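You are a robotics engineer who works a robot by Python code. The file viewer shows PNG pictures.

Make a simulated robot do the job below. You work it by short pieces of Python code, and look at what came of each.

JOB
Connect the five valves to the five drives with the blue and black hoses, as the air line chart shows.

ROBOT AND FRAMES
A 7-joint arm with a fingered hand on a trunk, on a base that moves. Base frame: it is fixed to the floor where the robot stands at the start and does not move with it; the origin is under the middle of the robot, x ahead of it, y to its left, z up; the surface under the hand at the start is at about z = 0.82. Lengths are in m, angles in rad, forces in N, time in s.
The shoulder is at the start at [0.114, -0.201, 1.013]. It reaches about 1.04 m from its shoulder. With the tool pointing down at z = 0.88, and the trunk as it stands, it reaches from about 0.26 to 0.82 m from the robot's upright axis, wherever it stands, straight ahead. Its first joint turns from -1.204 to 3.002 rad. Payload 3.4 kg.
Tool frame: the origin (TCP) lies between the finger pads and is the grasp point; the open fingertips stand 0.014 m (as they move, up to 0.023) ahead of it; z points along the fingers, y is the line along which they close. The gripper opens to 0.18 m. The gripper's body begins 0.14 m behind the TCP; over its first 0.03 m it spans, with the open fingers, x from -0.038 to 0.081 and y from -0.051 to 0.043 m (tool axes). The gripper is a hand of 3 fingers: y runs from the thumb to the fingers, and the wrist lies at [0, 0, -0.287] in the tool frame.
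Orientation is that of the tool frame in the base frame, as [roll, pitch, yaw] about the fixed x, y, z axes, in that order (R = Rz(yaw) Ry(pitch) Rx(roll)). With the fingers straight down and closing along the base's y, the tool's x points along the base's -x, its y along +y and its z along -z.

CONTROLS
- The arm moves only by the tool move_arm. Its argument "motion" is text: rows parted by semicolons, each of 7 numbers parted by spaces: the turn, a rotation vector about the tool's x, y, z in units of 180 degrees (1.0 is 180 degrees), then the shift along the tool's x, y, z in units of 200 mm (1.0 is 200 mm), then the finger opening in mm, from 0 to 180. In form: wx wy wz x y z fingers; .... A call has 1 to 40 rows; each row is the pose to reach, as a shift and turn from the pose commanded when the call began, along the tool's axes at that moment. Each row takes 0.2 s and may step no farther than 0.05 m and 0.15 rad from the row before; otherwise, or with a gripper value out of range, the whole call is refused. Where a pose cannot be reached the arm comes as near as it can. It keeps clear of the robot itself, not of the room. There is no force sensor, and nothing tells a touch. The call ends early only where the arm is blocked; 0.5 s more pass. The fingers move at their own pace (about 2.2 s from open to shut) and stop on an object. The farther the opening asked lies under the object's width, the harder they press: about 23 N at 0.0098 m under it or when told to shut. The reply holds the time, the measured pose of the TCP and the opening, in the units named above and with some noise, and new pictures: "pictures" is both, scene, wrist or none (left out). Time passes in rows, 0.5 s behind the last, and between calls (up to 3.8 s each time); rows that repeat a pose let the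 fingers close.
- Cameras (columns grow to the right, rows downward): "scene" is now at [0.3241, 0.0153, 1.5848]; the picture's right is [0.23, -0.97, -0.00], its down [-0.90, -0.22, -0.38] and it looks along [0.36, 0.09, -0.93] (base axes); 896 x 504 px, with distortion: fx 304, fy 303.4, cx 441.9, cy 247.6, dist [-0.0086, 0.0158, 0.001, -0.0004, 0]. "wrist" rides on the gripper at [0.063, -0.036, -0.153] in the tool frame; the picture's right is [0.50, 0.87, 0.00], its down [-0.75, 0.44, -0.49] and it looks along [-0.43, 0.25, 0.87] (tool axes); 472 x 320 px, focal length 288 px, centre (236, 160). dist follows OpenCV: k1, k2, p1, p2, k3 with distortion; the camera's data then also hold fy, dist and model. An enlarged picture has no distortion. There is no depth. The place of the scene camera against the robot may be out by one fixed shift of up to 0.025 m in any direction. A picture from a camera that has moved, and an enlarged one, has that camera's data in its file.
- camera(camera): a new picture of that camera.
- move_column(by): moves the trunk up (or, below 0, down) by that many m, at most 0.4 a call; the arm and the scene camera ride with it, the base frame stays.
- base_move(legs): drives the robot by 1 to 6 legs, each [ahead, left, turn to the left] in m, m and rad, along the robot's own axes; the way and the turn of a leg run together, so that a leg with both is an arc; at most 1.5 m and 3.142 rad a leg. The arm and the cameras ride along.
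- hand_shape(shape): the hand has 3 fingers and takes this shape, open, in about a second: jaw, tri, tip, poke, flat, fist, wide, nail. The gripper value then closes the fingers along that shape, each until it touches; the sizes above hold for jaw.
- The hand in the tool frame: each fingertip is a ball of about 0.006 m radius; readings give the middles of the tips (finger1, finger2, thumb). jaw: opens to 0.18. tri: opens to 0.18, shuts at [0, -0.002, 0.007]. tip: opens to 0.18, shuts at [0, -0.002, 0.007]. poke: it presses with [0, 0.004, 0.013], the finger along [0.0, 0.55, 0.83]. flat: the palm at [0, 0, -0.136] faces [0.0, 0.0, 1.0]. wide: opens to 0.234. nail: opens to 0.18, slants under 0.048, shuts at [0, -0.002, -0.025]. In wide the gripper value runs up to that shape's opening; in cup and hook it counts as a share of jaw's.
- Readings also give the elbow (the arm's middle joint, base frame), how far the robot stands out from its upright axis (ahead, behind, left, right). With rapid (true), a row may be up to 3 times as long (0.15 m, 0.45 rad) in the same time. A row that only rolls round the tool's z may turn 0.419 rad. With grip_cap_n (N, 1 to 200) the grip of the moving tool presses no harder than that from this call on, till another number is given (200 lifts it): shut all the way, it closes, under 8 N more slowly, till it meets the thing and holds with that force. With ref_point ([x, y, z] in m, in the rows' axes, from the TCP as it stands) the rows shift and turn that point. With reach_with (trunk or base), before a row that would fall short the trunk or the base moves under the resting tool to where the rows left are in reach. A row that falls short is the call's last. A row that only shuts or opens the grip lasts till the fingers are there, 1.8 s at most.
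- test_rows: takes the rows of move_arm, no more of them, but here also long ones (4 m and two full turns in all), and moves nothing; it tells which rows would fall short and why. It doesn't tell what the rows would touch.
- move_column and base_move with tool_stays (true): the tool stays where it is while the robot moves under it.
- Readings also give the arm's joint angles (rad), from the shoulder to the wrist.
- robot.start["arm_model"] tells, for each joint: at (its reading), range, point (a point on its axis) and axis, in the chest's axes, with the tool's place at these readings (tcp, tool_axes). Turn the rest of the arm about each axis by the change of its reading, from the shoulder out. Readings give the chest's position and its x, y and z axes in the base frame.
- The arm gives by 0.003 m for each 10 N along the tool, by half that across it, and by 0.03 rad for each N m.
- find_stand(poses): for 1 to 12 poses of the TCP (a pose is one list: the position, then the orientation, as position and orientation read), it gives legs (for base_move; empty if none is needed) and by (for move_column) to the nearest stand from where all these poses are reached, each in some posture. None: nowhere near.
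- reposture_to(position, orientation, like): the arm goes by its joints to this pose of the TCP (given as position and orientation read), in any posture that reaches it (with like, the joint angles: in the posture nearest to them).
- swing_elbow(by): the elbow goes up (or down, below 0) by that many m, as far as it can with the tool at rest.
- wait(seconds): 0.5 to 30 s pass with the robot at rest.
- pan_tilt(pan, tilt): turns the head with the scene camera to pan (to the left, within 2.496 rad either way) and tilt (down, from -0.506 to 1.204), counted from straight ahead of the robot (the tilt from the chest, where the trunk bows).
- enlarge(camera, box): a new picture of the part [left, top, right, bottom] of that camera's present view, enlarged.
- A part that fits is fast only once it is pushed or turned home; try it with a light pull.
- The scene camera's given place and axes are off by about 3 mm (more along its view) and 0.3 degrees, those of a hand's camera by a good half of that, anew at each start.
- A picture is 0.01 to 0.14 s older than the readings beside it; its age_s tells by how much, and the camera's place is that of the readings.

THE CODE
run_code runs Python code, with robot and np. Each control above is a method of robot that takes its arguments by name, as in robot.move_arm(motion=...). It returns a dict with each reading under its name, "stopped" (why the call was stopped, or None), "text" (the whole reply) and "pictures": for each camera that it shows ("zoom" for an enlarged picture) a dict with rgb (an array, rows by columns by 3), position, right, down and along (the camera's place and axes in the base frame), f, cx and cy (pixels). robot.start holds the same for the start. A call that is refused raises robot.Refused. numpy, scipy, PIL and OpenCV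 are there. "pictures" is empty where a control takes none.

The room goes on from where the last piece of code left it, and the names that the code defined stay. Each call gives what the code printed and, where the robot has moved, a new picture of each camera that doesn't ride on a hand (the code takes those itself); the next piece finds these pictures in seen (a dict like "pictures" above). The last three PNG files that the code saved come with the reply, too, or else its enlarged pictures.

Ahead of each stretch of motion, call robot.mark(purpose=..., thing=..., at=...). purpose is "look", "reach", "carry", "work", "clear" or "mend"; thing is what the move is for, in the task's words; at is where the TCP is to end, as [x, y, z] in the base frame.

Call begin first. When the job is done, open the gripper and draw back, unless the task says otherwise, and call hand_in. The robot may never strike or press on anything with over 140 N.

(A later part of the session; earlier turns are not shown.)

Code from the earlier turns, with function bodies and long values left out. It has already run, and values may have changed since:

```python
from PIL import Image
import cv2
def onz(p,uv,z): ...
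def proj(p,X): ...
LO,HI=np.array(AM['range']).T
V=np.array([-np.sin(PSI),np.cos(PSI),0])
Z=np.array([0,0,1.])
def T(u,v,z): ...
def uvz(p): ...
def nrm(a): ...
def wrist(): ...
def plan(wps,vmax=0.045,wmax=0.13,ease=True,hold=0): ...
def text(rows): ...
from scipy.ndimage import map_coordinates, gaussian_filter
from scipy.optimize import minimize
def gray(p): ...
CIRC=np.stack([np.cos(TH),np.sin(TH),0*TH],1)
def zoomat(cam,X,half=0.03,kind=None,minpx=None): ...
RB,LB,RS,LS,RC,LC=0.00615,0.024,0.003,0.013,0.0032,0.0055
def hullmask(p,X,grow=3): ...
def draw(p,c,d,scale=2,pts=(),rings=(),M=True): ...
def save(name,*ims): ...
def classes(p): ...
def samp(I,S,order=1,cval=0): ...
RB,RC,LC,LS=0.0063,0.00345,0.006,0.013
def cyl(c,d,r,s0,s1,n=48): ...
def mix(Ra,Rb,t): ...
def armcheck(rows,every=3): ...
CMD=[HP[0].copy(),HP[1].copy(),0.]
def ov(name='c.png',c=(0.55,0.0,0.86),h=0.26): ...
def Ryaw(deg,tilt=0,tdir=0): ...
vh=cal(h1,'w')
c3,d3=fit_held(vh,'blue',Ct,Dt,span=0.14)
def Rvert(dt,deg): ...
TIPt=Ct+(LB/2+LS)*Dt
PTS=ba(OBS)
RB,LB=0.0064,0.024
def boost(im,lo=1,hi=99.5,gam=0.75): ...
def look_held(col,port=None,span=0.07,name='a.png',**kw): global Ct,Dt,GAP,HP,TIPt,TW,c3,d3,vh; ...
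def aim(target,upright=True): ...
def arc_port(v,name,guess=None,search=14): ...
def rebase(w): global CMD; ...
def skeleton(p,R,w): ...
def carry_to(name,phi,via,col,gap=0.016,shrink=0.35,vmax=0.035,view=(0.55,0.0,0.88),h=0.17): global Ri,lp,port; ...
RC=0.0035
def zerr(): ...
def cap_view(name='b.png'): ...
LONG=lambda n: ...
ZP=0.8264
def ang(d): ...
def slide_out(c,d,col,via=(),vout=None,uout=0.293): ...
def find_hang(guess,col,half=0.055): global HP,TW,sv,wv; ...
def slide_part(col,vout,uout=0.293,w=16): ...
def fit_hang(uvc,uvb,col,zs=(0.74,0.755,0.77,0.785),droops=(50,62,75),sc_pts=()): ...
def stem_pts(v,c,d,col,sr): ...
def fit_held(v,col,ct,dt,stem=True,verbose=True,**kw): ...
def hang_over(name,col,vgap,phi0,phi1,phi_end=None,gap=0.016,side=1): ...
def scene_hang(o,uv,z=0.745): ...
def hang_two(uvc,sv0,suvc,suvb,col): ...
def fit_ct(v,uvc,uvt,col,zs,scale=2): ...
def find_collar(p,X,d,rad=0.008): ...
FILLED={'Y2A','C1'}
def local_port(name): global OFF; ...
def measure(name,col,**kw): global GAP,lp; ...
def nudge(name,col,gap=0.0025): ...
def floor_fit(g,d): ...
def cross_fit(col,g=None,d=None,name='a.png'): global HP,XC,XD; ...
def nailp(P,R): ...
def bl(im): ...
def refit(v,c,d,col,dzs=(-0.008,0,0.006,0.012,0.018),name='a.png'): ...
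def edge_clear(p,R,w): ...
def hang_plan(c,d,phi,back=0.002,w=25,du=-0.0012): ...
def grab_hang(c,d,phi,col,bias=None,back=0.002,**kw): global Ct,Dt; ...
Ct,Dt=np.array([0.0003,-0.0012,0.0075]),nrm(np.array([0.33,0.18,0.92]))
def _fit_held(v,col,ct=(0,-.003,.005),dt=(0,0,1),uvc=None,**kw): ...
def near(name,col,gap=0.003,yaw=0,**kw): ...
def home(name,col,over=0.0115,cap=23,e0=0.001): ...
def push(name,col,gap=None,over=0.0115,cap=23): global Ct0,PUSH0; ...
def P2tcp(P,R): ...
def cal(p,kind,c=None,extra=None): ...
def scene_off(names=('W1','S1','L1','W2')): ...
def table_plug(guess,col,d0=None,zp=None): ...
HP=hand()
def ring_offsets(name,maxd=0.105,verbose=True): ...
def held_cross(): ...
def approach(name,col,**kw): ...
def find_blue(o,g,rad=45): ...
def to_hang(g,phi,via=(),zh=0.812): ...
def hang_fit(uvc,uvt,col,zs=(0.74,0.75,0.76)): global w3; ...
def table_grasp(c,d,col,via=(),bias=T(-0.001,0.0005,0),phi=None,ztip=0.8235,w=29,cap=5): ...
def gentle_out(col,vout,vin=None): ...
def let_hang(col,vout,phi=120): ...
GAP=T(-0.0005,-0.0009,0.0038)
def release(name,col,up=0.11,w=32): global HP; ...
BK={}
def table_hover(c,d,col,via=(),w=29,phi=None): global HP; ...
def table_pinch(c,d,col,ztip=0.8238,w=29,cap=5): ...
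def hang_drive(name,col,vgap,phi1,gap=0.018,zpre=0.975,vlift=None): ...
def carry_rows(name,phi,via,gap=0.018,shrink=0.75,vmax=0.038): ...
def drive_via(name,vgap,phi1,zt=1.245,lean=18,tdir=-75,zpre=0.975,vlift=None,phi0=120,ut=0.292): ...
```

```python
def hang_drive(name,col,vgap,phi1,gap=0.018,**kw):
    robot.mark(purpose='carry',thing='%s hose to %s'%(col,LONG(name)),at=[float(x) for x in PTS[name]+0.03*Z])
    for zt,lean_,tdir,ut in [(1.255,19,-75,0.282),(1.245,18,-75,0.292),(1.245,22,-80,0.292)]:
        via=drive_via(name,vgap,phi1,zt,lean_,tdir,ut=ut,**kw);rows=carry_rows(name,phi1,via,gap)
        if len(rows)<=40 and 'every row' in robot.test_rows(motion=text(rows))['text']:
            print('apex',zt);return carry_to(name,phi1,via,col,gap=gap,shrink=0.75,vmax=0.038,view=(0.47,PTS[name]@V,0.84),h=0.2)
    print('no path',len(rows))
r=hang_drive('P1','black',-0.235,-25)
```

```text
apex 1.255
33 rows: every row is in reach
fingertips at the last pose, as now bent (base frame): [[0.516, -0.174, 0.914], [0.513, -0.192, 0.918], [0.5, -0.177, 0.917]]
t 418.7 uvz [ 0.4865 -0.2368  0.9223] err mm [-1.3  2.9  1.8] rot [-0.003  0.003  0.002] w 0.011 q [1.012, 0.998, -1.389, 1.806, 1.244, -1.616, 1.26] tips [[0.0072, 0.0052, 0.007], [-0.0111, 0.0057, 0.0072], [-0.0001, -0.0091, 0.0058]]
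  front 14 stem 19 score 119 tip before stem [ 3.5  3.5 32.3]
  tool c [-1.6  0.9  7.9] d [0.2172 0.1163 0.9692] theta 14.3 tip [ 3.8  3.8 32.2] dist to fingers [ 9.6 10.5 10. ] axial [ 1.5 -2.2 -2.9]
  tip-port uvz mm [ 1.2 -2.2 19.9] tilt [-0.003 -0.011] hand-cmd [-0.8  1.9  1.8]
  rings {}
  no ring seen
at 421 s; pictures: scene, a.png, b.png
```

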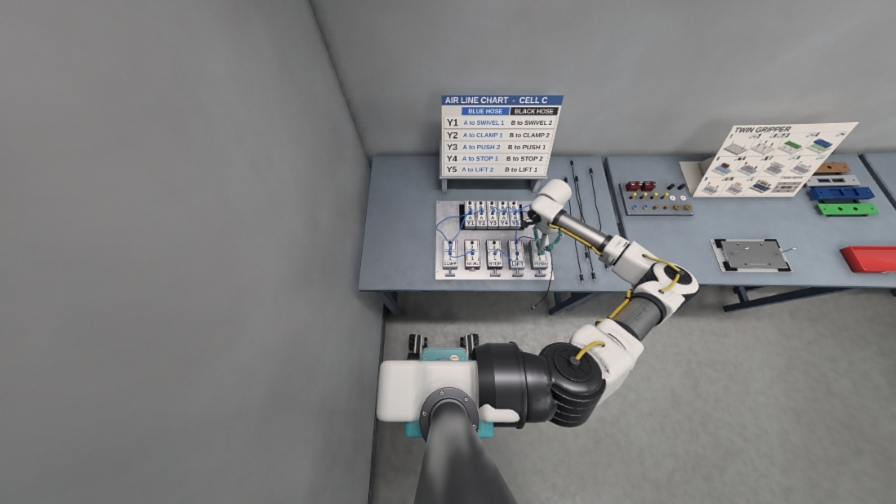

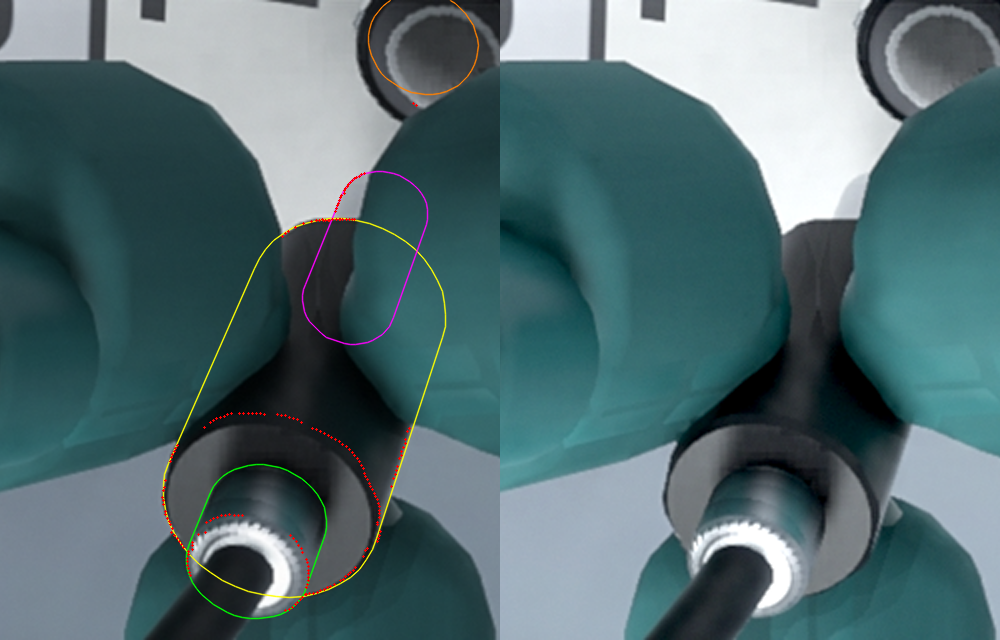

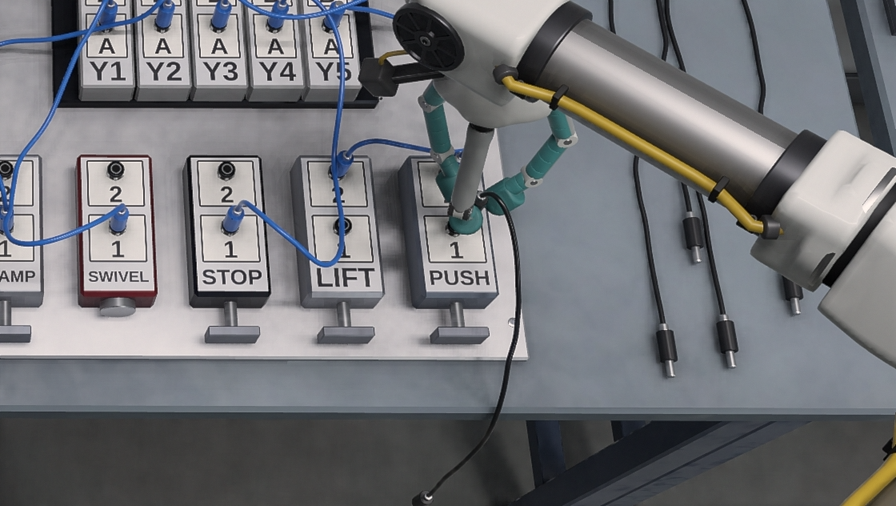

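```python
OFF=onz(vh,((440+220)/2,57/2),PTS['P1'][2])-PTS['P1'];print(uvz(OFF));lp=PTS['P1']+OFF
approach('P1','black')
```

```text
[ 0.0014 -0.0009  0.    ]
t 421.8 uvz [ 0.4842 -0.2367  0.9054] err mm [-3.6  1.8  1.2] rot [-0.002  0.006  0.001] w 0.0112 q [0.99, 0.99, -1.395, 1.782, 1.23, -1.585, 1.248] tips [[0.0072, 0.0052, 0.007], [-0.0098, 0.0063, 0.0057], [-0.0001, -0.0091, 0.0058]]
  front 19 stem 18 score 74 tip before stem [ 4.2  3.  30.1]
  tool c [-0.8  0.3  5.7] d [0.2054 0.117  0.9717] theta 13.7 tip [ 4.3  3.2 30. ] dist to fingers [ 8.8 10.7  9.4] axial [ 3.5 -1.1 -0.8]
  rings {}
  no ring seen
  arc P1 [ 0.28 -1.01  0.  ] q 9
  gap uvz mm [-0.96 -0.21  6.78] tilt [-0.007 -0.014]
at 422 s; pictures: scene, a.png
```

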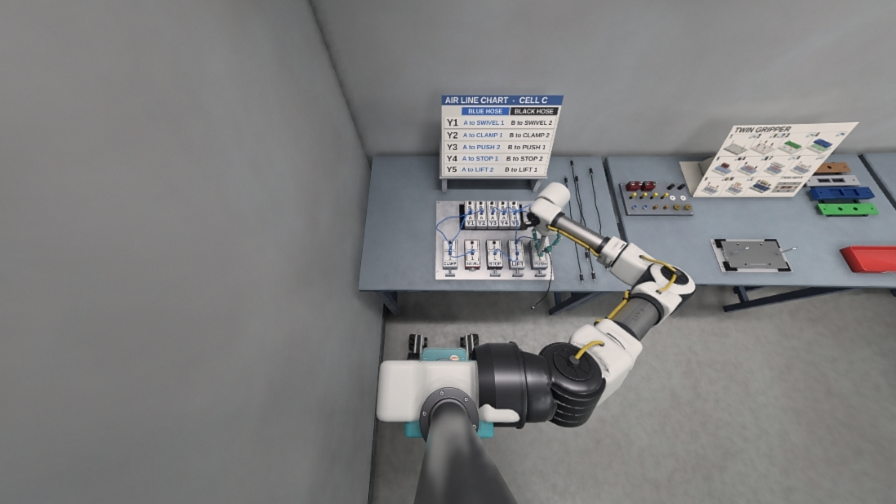

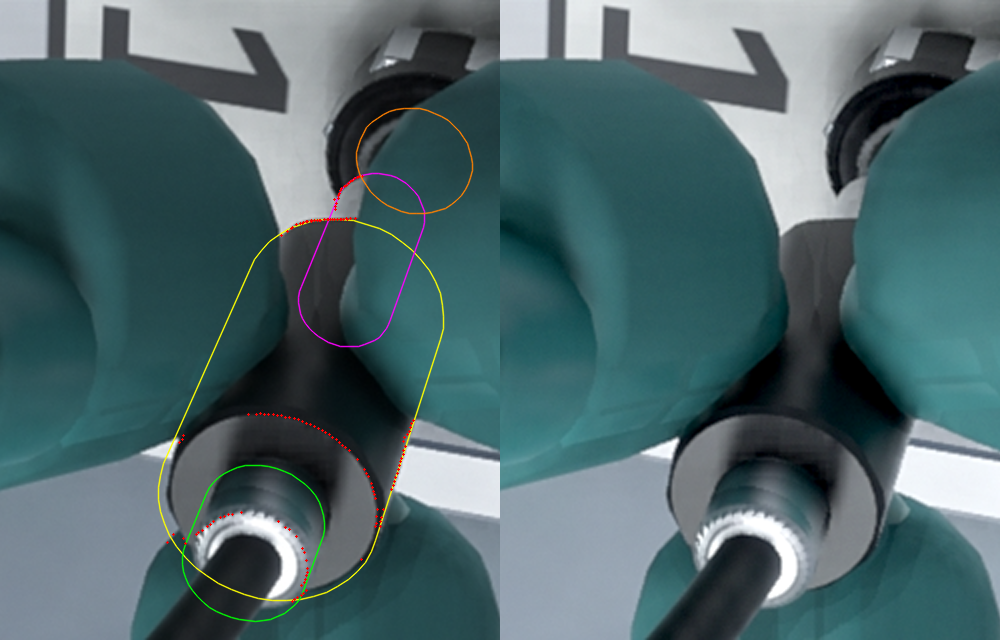

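```python
def cap_port(v,name,guess,search=22):
    """socket from ring arc plus the black cap's outer rim, where not hidden by fingers or plug"""
    g=gaussian_filter(np.log(gray(v)+8),0.7);c=proj(v,guess);tl=cv2.dilate(classes(v)[1],np.ones((5,5)));tl=np.maximum(tl,hullmask(v,np.vstack([cyl(c3,d3,RB+.0003,-LB/2,LB/2),]) ));tl=np.maximum(tl,hullmask(v,cyl(c3,d3,RS+.0003,LB/2,LB/2+LS)))
    e=proj(v,guess+0.0039*CIRC)-c
    def sc(o):
        ok=(samp(tl,o+e*1.25,0,1)+samp(tl,o+e,0,1)+samp(tl,o+e*.8,0,1))==0;f=lambda m:samp(g,o+e*m)
        return np.sum(np.clip(f(1)-np.maximum(f(.78),f(1.25)),-.2,.7)*ok)/len(e)*100
    G=[(sc(c+[a,b]),a,b) for a in range(-search,search+1) for b in range(-search,search+1)];s_,a,b=max(G)
    r=minimize(lambda o:-sc(o),c+[a,b],method='Nelder-Mead',options=dict(initial_simplex=c+[a,b]+np.array([[0,0],[.7,0],[0,.7]]),xatol=.02))
    Xn=onz(v,r.x,guess[2]);print('  cap',np.round(uvz(Xn-guess)*1e3,2),'q',round(-r.fun,1));return Xn
def remeasure(name,col,portuv=None,**kw):
    global lp,GAP
    look_held(col,None,span=0.03,**kw)
    lp=cap_port(vh,name,lp,12) if portuv is None else onz(vh,((portuv[0]+220)/2,portuv[1]/2),PTS[name][2])
    GAP=HP[0]+HP[1]@TIPt-lp;print('  gap uvz mm',np.round(uvz(GAP)*1e3,2),'tilt',np.round(uvz(d3)[:2],3))
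    vb=dict(vh);vb['rgb']=boost(vh['rgb'],gam=0.6);save('a.png',draw(vb,c3,d3,rings=[lp])[:,220:720],draw(vb,None,None)[:,220:720])
Ct,Dt=np.array([-0.0015,0.0008,0.0078]),nrm(np.array([0.21,0.115,0.97]))
remeasure('P1','black',zprior=0.0079)
```

```text
front 19 stem 18 score 78 tip before stem [ 3.8  3.5 32. ]
  tool c [-0.9  0.4  5.9] d [0.207  0.1173 0.9713] theta 13.8 tip [ 4.3  3.3 30.2] dist to fingers [ 8.9 10.6  9.4] axial [ 3.3 -1.3 -1. ]
  cap [-0.91  0.22  0.  ] q 2.1
  gap uvz mm [-0.04 -0.48  6.6 ] tilt [-0.006 -0.012]
at 422 s; pictures: a.png
```

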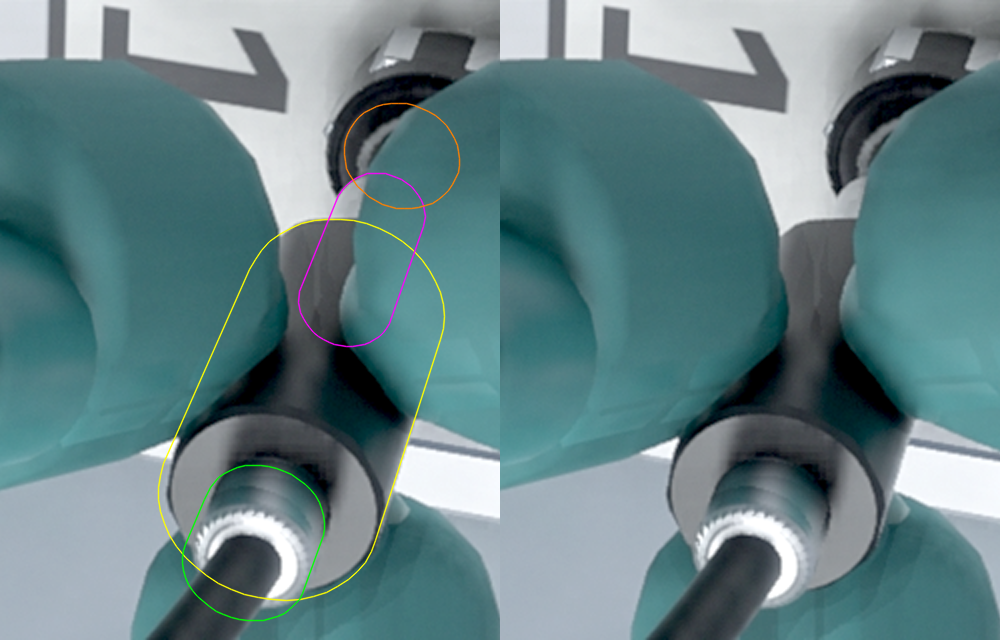

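```python
import inspect
remeasure('P1','black',portuv=(417,167))
print(CMD, PTS['P1'])
```

```text
  front 21 stem 18 score 74 tip before stem [ 4.3  3.2 30.2]
  tool c [-0.9  0.3  5.8] d [0.2072 0.1168 0.9713] theta 13.8 tip [ 4.3  3.3 30.1] dist to fingers [ 8.9 10.6  9.4] axial [ 3.4 -1.3 -1. ]
  gap uvz mm [-1.25  0.19  6.63] tilt [-0.006 -0.012]
[array([ 0.5127, -0.1788,  0.9042]), array([[ 0.291 ,  0.9404, -0.1759],
       [ 0.932 , -0.3202, -0.1699],
       [-0.2161, -0.1145, -0.9696]]), 0.0] [ 0.5092 -0.1795  0.87  ]
at 422 s; pictures: a.png
```

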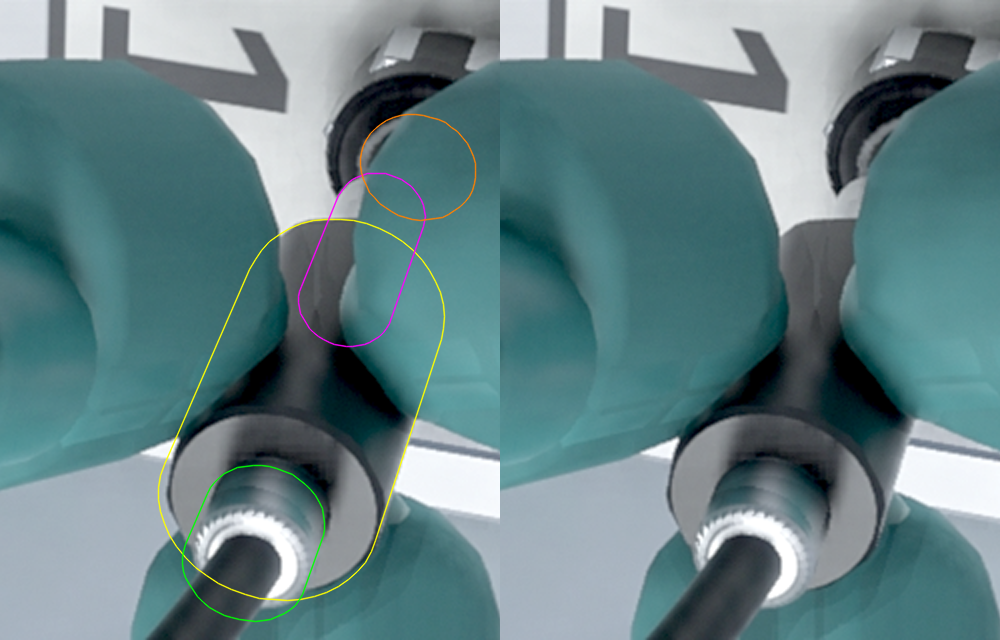

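```python
Ct=np.array([-1.6,0.9,7.9])/1e3;TIPt=np.array([3.8,3.8,32.2])/1e3;Dt=(TIPt-Ct)/np.linalg.norm(TIPt-Ct)
c3=HP[0]+HP[1]@Ct;d3=HP[1]@Dt
GAP=HP[0]+HP[1]@TIPt-lp;print(uvz(GAP)*1e3,uvz(d3),lp, LB,LS,RB,RS,RC,LC)
vb=dict(vh);vb['rgb']=boost(vh['rgb'],gam=0.6);save('a.png',draw(vb,c3,d3,rings=[lp],M=False)[:,220:720],draw(vb,None,None)[:,220:720])
```

```text
[-1.3791 -0.7854  4.6689] [-0.0034 -0.004  -1.    ] [ 0.511  -0.1806  0.87  ] 0.024 0.013 0.0064 0.003 0.0035 0.006
at 422 s; pictures: a.png
```

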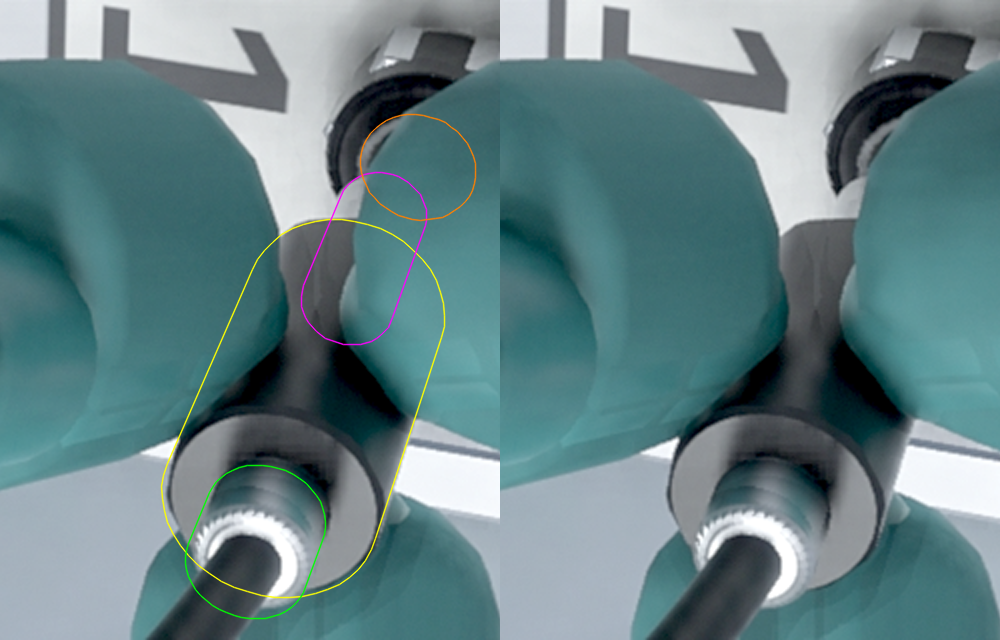

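```python
GAP=T(-0.0015,-0.0009,0.0047)
push('P1','black',over=0.012)
```

```text
t 422.7 uvz [ 0.4871 -0.2363  0.8948] err mm [-1.8  1.8  3.3] rot [-0.001  0.004 -0.001] w 0.0113 q [0.981, 0.977, -1.412, 1.754, 1.218, -1.553, 1.241] tips [[0.0072, 0.0052, 0.007], [-0.0098, 0.0063, 0.0057], [-0.0001, -0.0091, 0.0058]]
  blocked by mm 2.0
t 424.0 uvz [ 0.4876 -0.2356  0.8872] err mm [-1.4  2.6 12.7] rot [-0.005 -0.001  0.   ] w 0.0132 q [0.969, 0.96, -1.415, 1.723, 1.206, -1.538, 1.23] tips [[0.0055, 0.0022, 0.0045], [-0.011, 0.0041, 0.0064], [-0.0001, -0.0094, 0.0051]]
  front 1 stem 12 score 57 tip before stem [-0.8 -2.2 28.8]
  tool c [-1.7 -1.4  4.4] d [ 0.0147 -0.0459  0.9988] theta 2.8 tip [-1.4 -2.5 29.4] dist to fingers [ 8.1 10.8  8.2] axial [0.  1.6 1.1]
  tip-port uvz mm [ -6.1  -0.1 -11.8] tilt [-0.23  -0.118] hand-cmd [-0.5  2.2 11.6]
  push mm 10.2 hand travel past entry 14.8 shift in hand [-0.1 -2.3 -3.5]
at 424 s; pictures: scene, a.png, b.png
```

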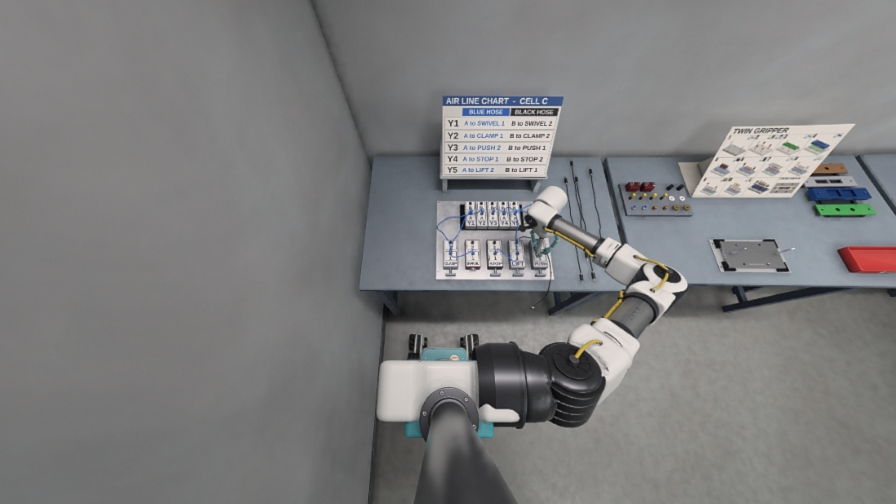

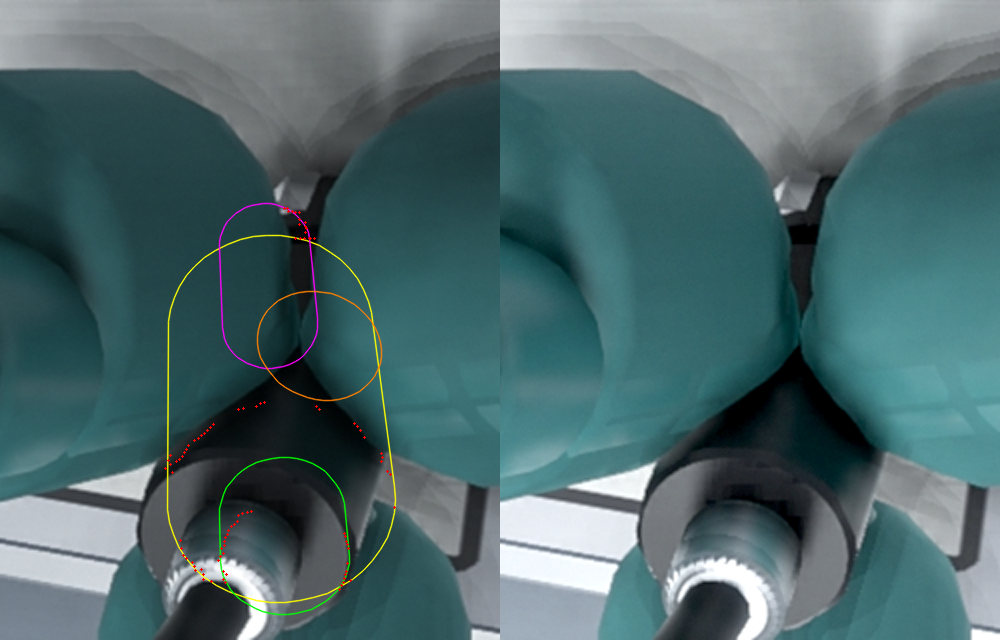

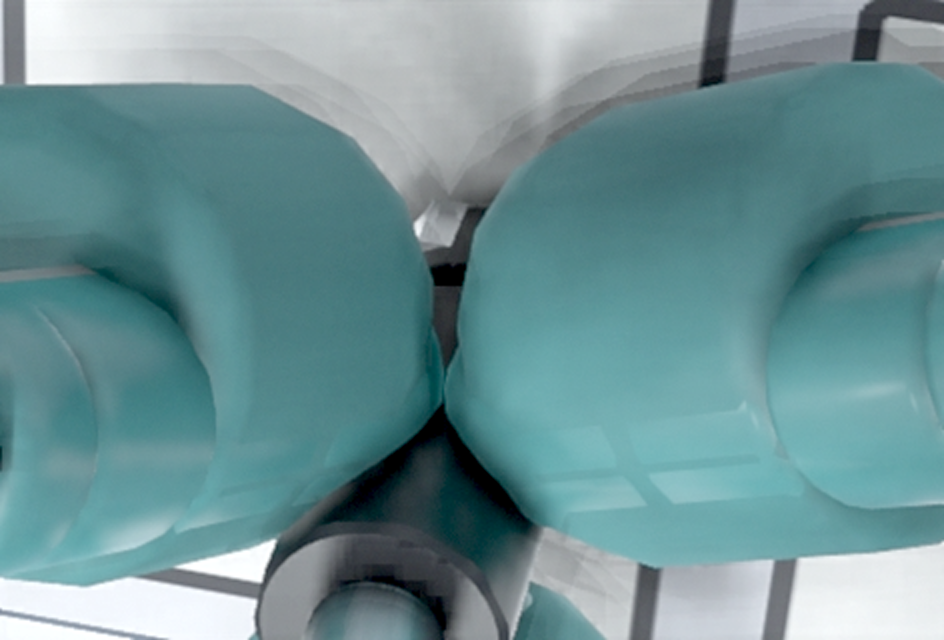

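```python
release('P1','black')
```

```text
t 426.0 uvz [ 0.4878 -0.236   0.9858] err mm [-1.2  2.2  1.3] rot [-0.001 -0.001 -0.002] w 0.0329 q [1.093, 1.042, -1.351, 1.887, 1.325, -1.705, 1.279] tips [[0.0201, 0.0113, 0.0071], [-0.019, 0.0105, 0.0071], [-0.0008, -0.0219, 0.0069]]
at 426 s; pictures: scene, a.png
```

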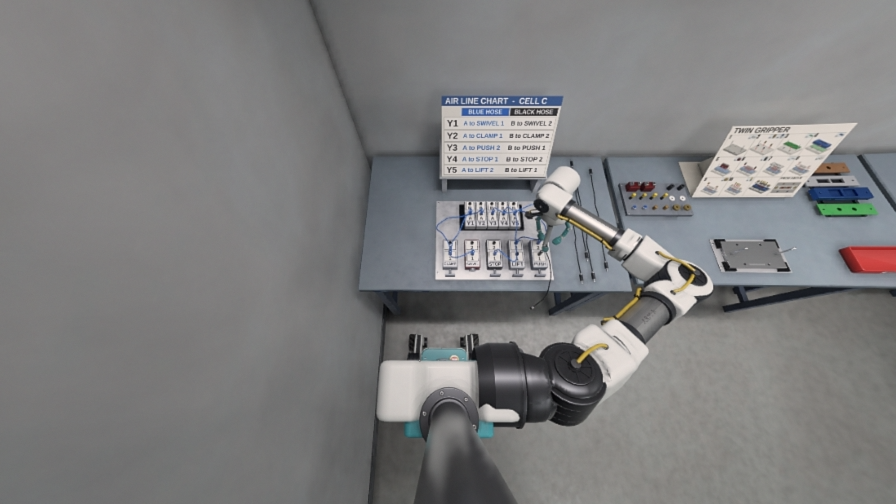

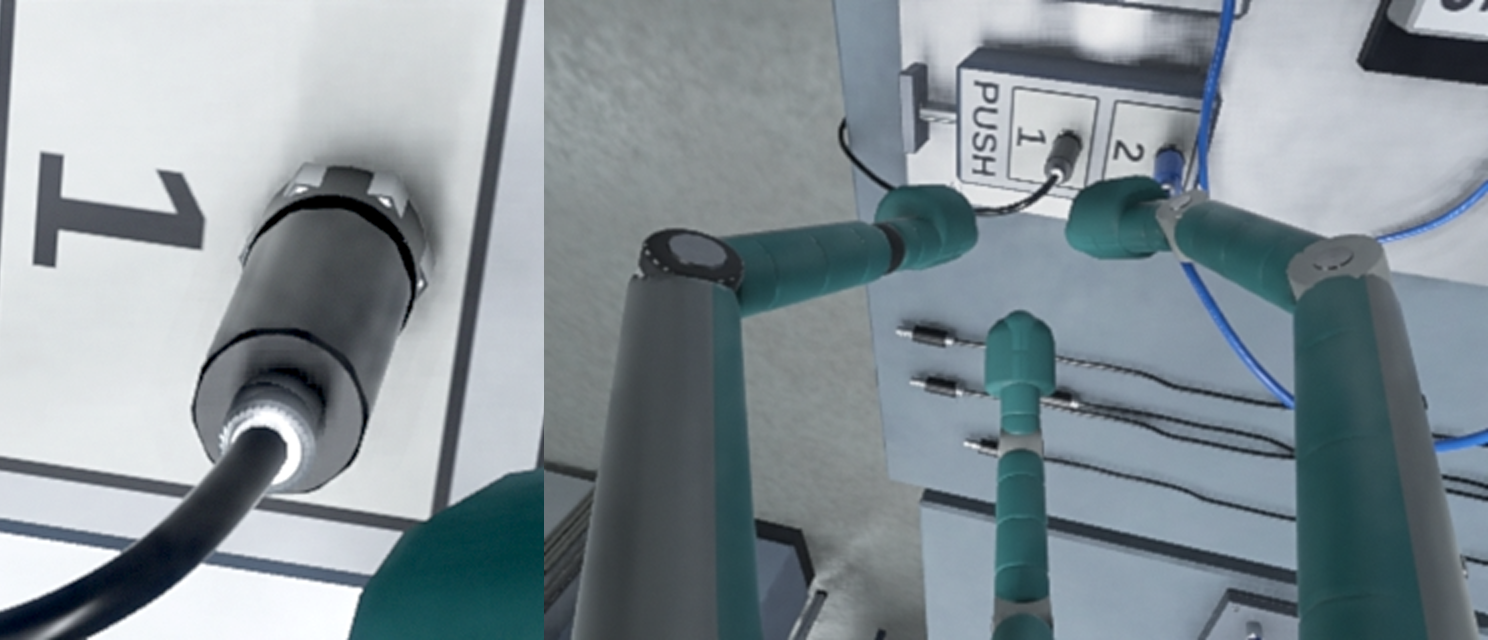

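```python
for k in PTS: print(k,np.round(uvz(PTS[k]),4),k in FILLED)
o=ov('b.png',(0.5,-0.1,0.8),0.36)
```

```text
C1 [0.4824 0.1126 0.87  ] True
C2 [0.5293 0.113  0.8699] False
L1 [ 0.4836 -0.1512  0.87  ] False
L2 [ 0.5308 -0.151   0.87  ] True
P1 [ 0.484  -0.2392  0.87  ] True
P2 [ 0.5311 -0.2388  0.87  ] True
S1 [ 0.4833 -0.0634  0.8698] True
S2 [ 0.5302 -0.0629  0.8701] False
W1 [0.4827 0.0247 0.8701] True
W2 [0.5297 0.0251 0.8701] False
Y1A [0.6581 0.0298 0.8783] True
Y1B [0.7062 0.0301 0.8783] False
Y2A [ 0.6583 -0.0162  0.8783] True
Y2B [ 0.7064 -0.0159  0.8784] False
Y3A [ 0.6585 -0.0622  0.8783] True
Y3B [ 0.7067 -0.062   0.8782] False
Y4A [ 0.6587 -0.1082  0.8783] True
Y4B [ 0.7068 -0.108   0.8783] False
Y5A [ 0.6589 -0.1542  0.8783] True
Y5B [ 0.7069 -0.1539  0.8783] False
bn1 [0.4172 0.2242 0.8272] False
bn1tip [0.3931 0.2257 0.8257] False
bn2 [0.4294 0.2561 0.8272] False
bn3 [0.3979 0.311  0.8272] False
bn3tip [0.3739 0.3104 0.8279] False
bn4 [0.4519 0.3483 0.8272] False
screw [0.416  0.1613 0.8282] False
screw2 [0.737  0.1636 0.8285] False
at 426 s; pictures: b.png
```

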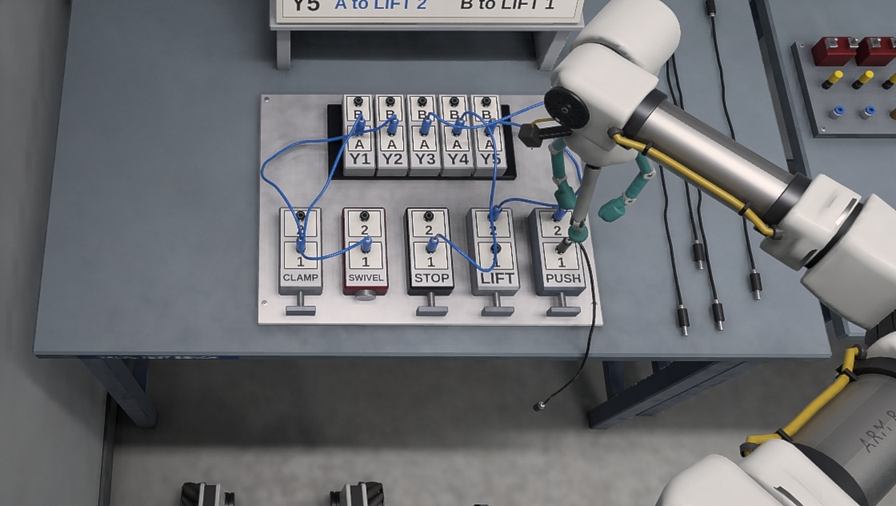

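```python
z1=cal(zoomat('scene',T(0.52,-0.13,0.9),0.09),'s');print(uvz(z1['position']))
Image.fromarray(z1['rgb']).save('a.png')
w=wrist();print(uvz(w['position']),uvz(w['along']))
Image.fromarray(cv2.resize(w['rgb'],None,fx=2,fy=2,interpolation=cv2.INTER_CUBIC)).save('b.png')
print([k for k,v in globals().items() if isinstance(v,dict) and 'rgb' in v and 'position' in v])
```

```text
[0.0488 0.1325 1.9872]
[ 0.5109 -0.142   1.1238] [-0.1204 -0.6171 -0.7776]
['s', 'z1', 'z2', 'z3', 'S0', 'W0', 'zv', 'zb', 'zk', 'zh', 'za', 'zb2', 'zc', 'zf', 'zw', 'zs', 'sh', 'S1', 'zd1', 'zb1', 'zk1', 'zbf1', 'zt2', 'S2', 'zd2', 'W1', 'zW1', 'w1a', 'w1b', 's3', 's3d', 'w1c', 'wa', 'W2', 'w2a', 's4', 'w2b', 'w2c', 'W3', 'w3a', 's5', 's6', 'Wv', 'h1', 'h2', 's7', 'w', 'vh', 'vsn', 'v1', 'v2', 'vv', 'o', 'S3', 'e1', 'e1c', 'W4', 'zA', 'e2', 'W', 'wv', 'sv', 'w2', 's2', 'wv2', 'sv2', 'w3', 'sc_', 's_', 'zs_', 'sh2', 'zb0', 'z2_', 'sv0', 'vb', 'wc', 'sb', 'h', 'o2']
at 426 s; pictures: a.png, b.png
```

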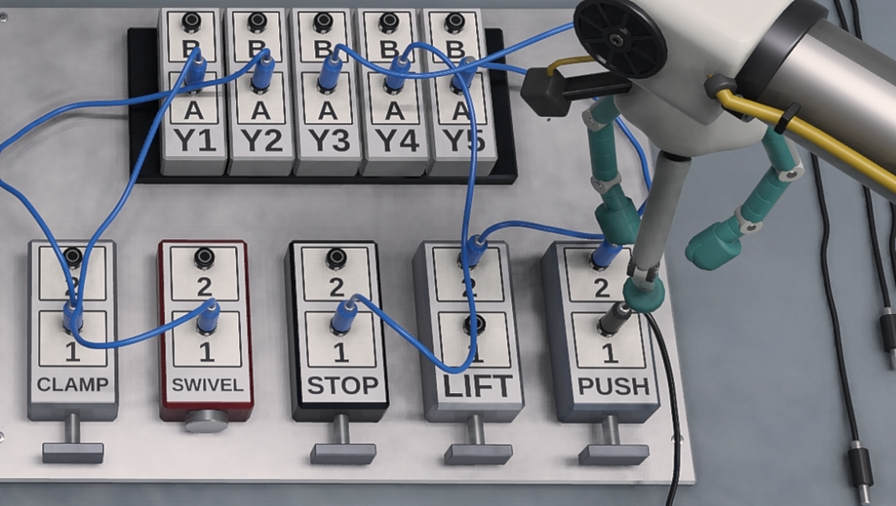

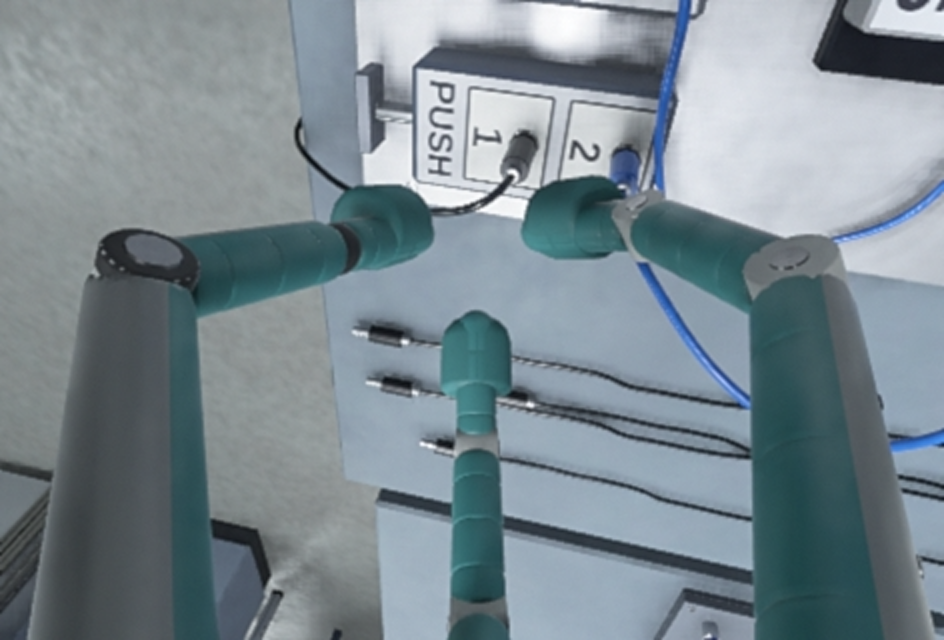

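```python
X=T(0.47,-0.135,0.93)
for k,v in list(globals().items()):
    if isinstance(v,dict) and 'rgb' in v and 'position' in v:
        try:
            uv=proj(v,X);H_,W_=v['rgb'].shape[:2]
            if 0<uv[0]<W_ and 0<uv[1]<H_ and (X-v['position'])@v['along']>0: print(k,np.round(uvz(v['position']),3),np.round(uv),round(v['f']),v.get('clock'))
        except Exception as e: pass
```

```text
s [0.053 0.144 1.994] [543. 271.] 304 None
z1 [0.049 0.132 1.987] [473. 308.] 1823 None
S0 [ 0.324 -0.024  1.585] [501. 305.] 304 None
S1 [ 0.127 -0.     1.756] [502. 251.] 304 None
zd1 [ 0.127 -0.     1.756] [607. 235.] 1814 None
S2 [0.188 0.159 1.757] [569. 291.] 304 None
zd2 [0.188 0.159 1.757] [569. 231.] 1510 None
W1 [0.442 0.281 1.16 ] [  9. 264.] 288 None
s3d [0.189 0.159 1.757] [571. 385.] 1276 None
s6 [0.188 0.154 1.757] [734. 444.] 988 None
o [0.049 0.132 1.987] [495. 240.] 886 None
S3 [0.188 0.154 1.757] [569. 291.] 304 None
W [ 0.716 -0.089  1.076] [ 14. 209.] 288 None
o2 [0.05  0.135 1.99 ] [582. 327.] 1554 None
at 426 s; pictures: none, as the robot has not moved
```

```python
print({k:(np.round(uvz(v[0]),4),np.round(uvz(v[1]),3)) for k,v in (BK.items() if isinstance(BK,dict) else enumerate(BK))})
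c,d=table_plug(T(0.400,-0.406,ZP),'black');c=c-0.0005*V;print(uvz(c),uvz(d))
```

```text
{1: (array([ 0.4555, -0.3589,  0.8264]), array([-1.   , -0.016,  0.   ])), 2: (array([ 0.4002, -0.4061,  0.8264]), array([-0.999,  0.043, -0.   ])), 3: (array([ 0.4955, -0.4437,  0.8264]), array([-1.   ,  0.001,  0.   ])), 4: (array([ 0.4083, -0.4548,  0.8264]), array([-0.999,  0.043, -0.   ]))}
fit n [89] rms 1.29 c [ 0.4002 -0.4061  0.8264] d [-0.9989  0.0474  0.    ]
[ 0.4002 -0.4066  0.8264] [-0.9989  0.0474  0.    ]
at 426 s; pictures: c.png
```

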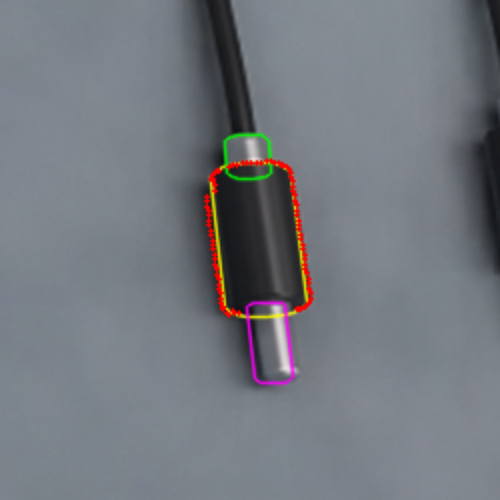

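```python
res=table_hover(c,d,'black',via=[(T(0.46,-0.30,0.995),Ryaw(25,5,-100),30)])
if res: c,d=res
```

```text
19 rows: every row is in reach
fingertips at the last pose, as now bent (base frame): [[0.423, -0.342, 0.859], [0.462, -0.34, 0.859], [0.446, -0.374, 0.859]]
t 430.3 uvz [ 0.3997 -0.4031  0.8635] err mm [-0.6 -0.   1. ] rot [-0.003  0.002 -0.004] w 0.0286 q [0.766, 1.438, -1.41, 1.833, 1.264, -0.993, -1.031] tips [[0.0179, 0.0103, 0.0079], [-0.0184, 0.0098, 0.0071], [0.0003, -0.0208, 0.0072]]
fit {'body': 93, 'collar': 28, 'stem': 133} score 200.9 c [ 0.4013 -0.4079  0.8264] d [-1.      0.0091  0.0008]
shift mm [ 1.1 -1.3 -0.1] hand bias [-0.3 -0.5  1. ]
at 430 s; pictures: scene, a.png
```

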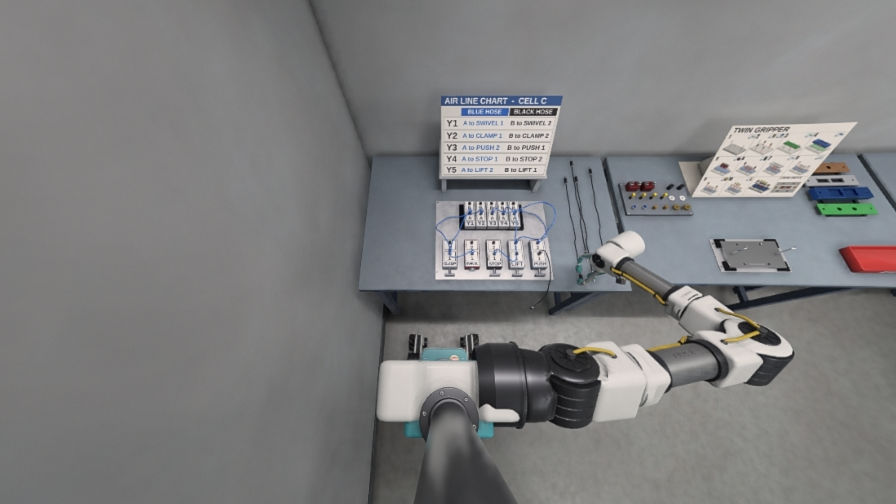

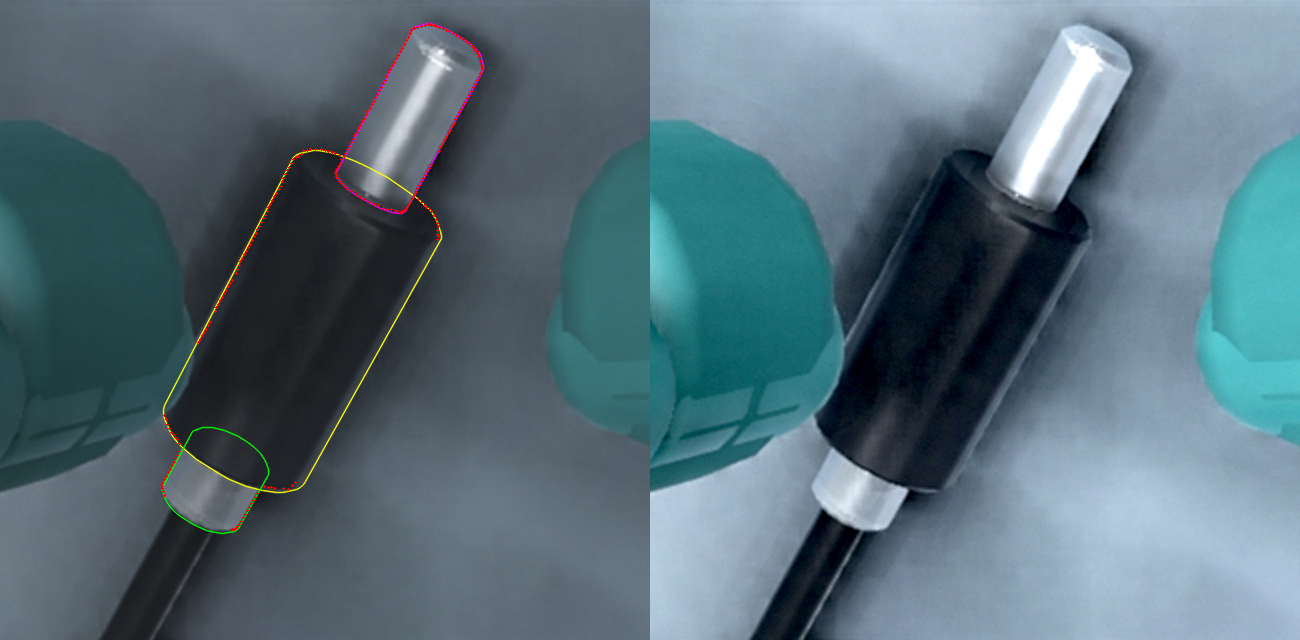

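```python
table_pinch(c,d,'black')
```

```text
5 rows: every row is in reach
fingertips at the last pose, as now bent (base frame): [[0.426, -0.344, 0.827], [0.462, -0.341, 0.828], [0.448, -0.374, 0.828]]
t 432.5 uvz [ 0.4002 -0.4022  0.8332] err mm [-1.6  1.6  1.4] rot [-0.001  0.004  0.001] w 0.0171 q [0.812, 1.391, -1.513, 1.768, 1.255, -0.935, -1.075] tips [[0.0114, 0.008, 0.0077], [-0.0089, 0.0074, 0.0057], [-0.0007, -0.0148, 0.0061]]
   tips uvz [[389.4, -395.3, 824.8], [409.7, -396.1, 826.7], [401.3, -418.2, 826.4]]
   plug [ 401.3 -407.9  826.4]
at 432 s; pictures: scene, a.png
```

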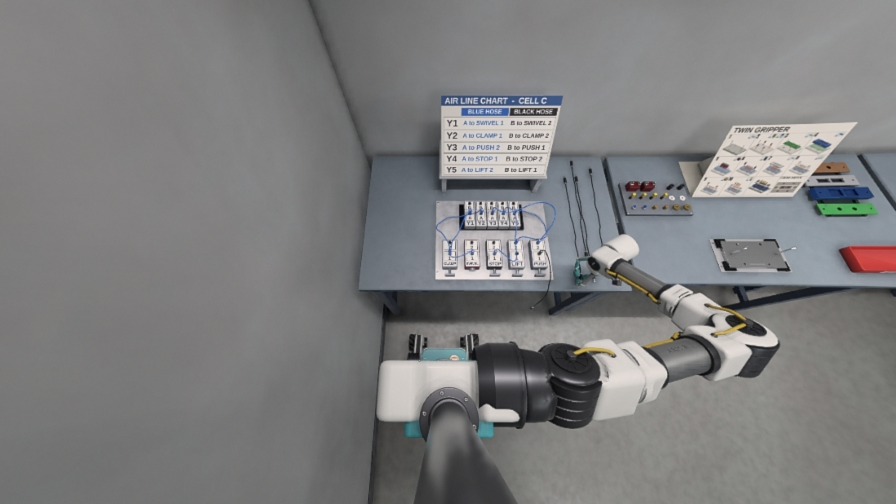

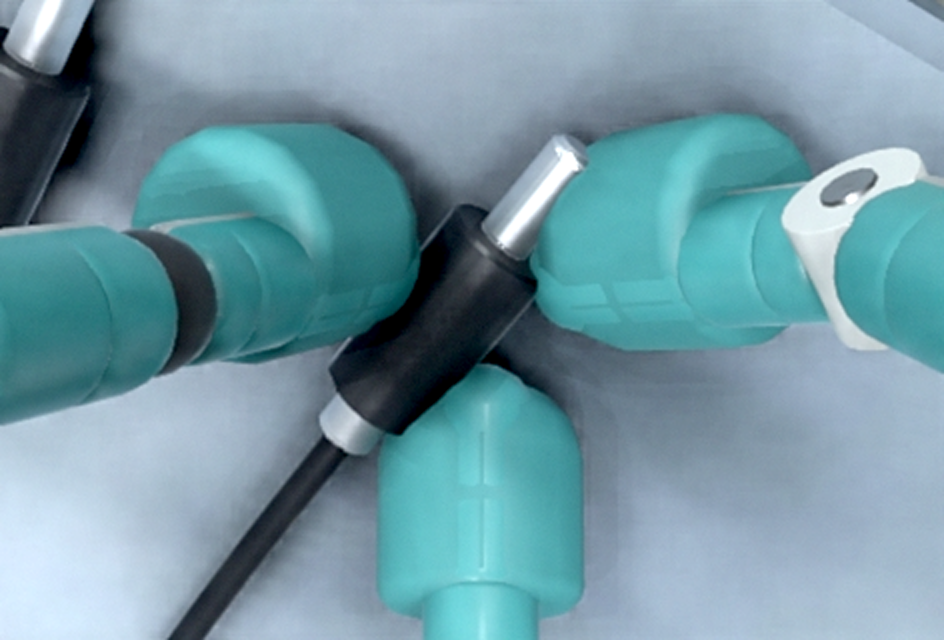

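```python
gentle_out('black',-0.405,-0.406)
```

```text
6 rows: every row is in reach
fingertips at the last pose, as now bent (base frame): [[0.386, -0.35, 0.832], [0.407, -0.349, 0.833], [0.4, -0.371, 0.832]]
t 434.2 uvz [ 0.3531 -0.4014  0.8387] err mm [-1.   1.   2.7] rot [-0.001  0.005  0.003] w 0.0169 q [0.752, 1.494, -1.536, 1.897, 1.19, -0.871, -1.021] tips [[0.0125, 0.0065, 0.0067], [-0.0105, 0.0058, 0.0065], [-0.0007, -0.0148, 0.0061]]
   pinch gap 21.0
[2, 1, 7, 12, 13, 16, 19, 20]
8 rows: every row is in reach
fingertips at the last pose, as now bent (base frame): [[0.332, -0.357, 0.768], [0.352, -0.355, 0.779], [0.345, -0.377, 0.773]]
t 437.3 uvz [ 0.2948 -0.3997  0.7789] err mm [-1.8  1.6  2.7] rot [-0.003  0.003  0.005] w 0.0169 q [0.634, 1.539, -1.944, 1.62, -1.171, -0.227, 1.175] tips [[0.0125, 0.0065, 0.0067], [-0.0121, 0.0066, 0.0064], [-0.0004, -0.0125, 0.0078]]
   pinch gap 19.0
at 437 s; pictures: scene, a.png, b.png
```

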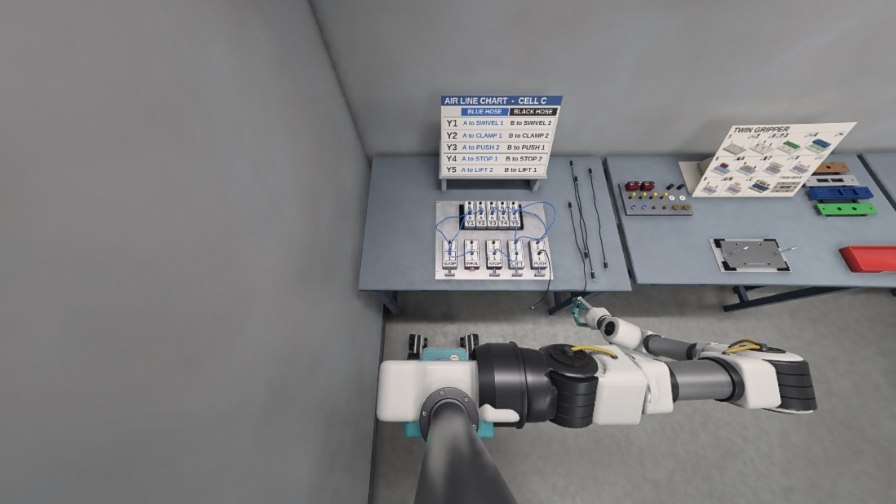

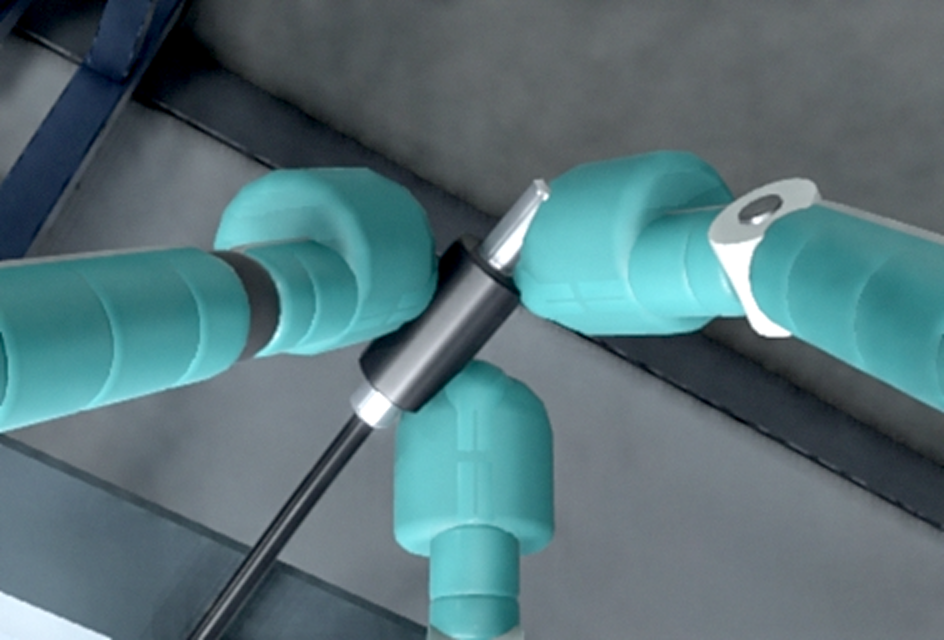

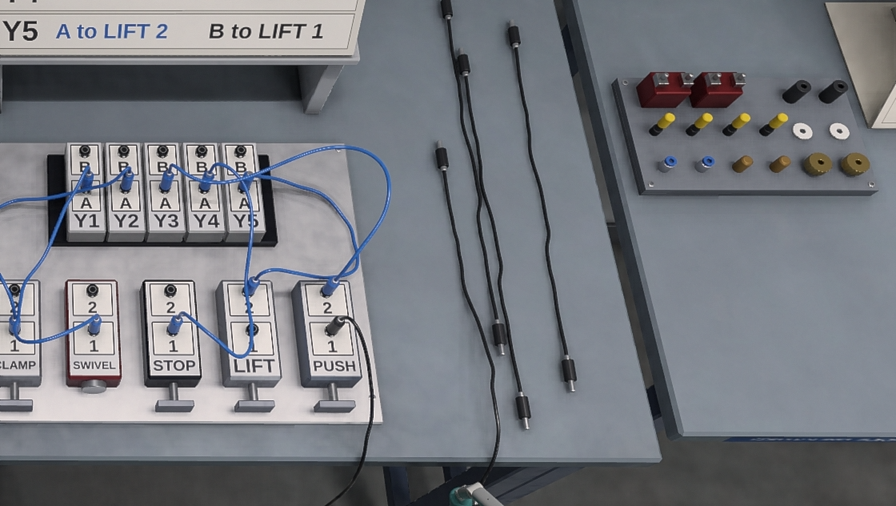

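```python
let_hang('black',-0.405)
```

```text
9 rows: every row is in reach
fingertips at the last pose, as now bent (base frame): [[0.339, -0.371, 0.786], [0.358, -0.356, 0.787], [0.36, -0.38, 0.787]]
t 441.7 uvz [ 0.3055 -0.4093  0.7933] err mm [-1.5 -0.5  3.3] rot [-0.005 -0.001  0.002] w 0.0366 q [0.96, 1.503, -1.974, 1.881, 1.009, -0.63, -1.405] tips [[0.0211, 0.0118, 0.0088], [-0.0207, 0.012, 0.0068], [-0.0001, -0.0246, 0.0076]]
at 442 s; pictures: scene, a.png
```

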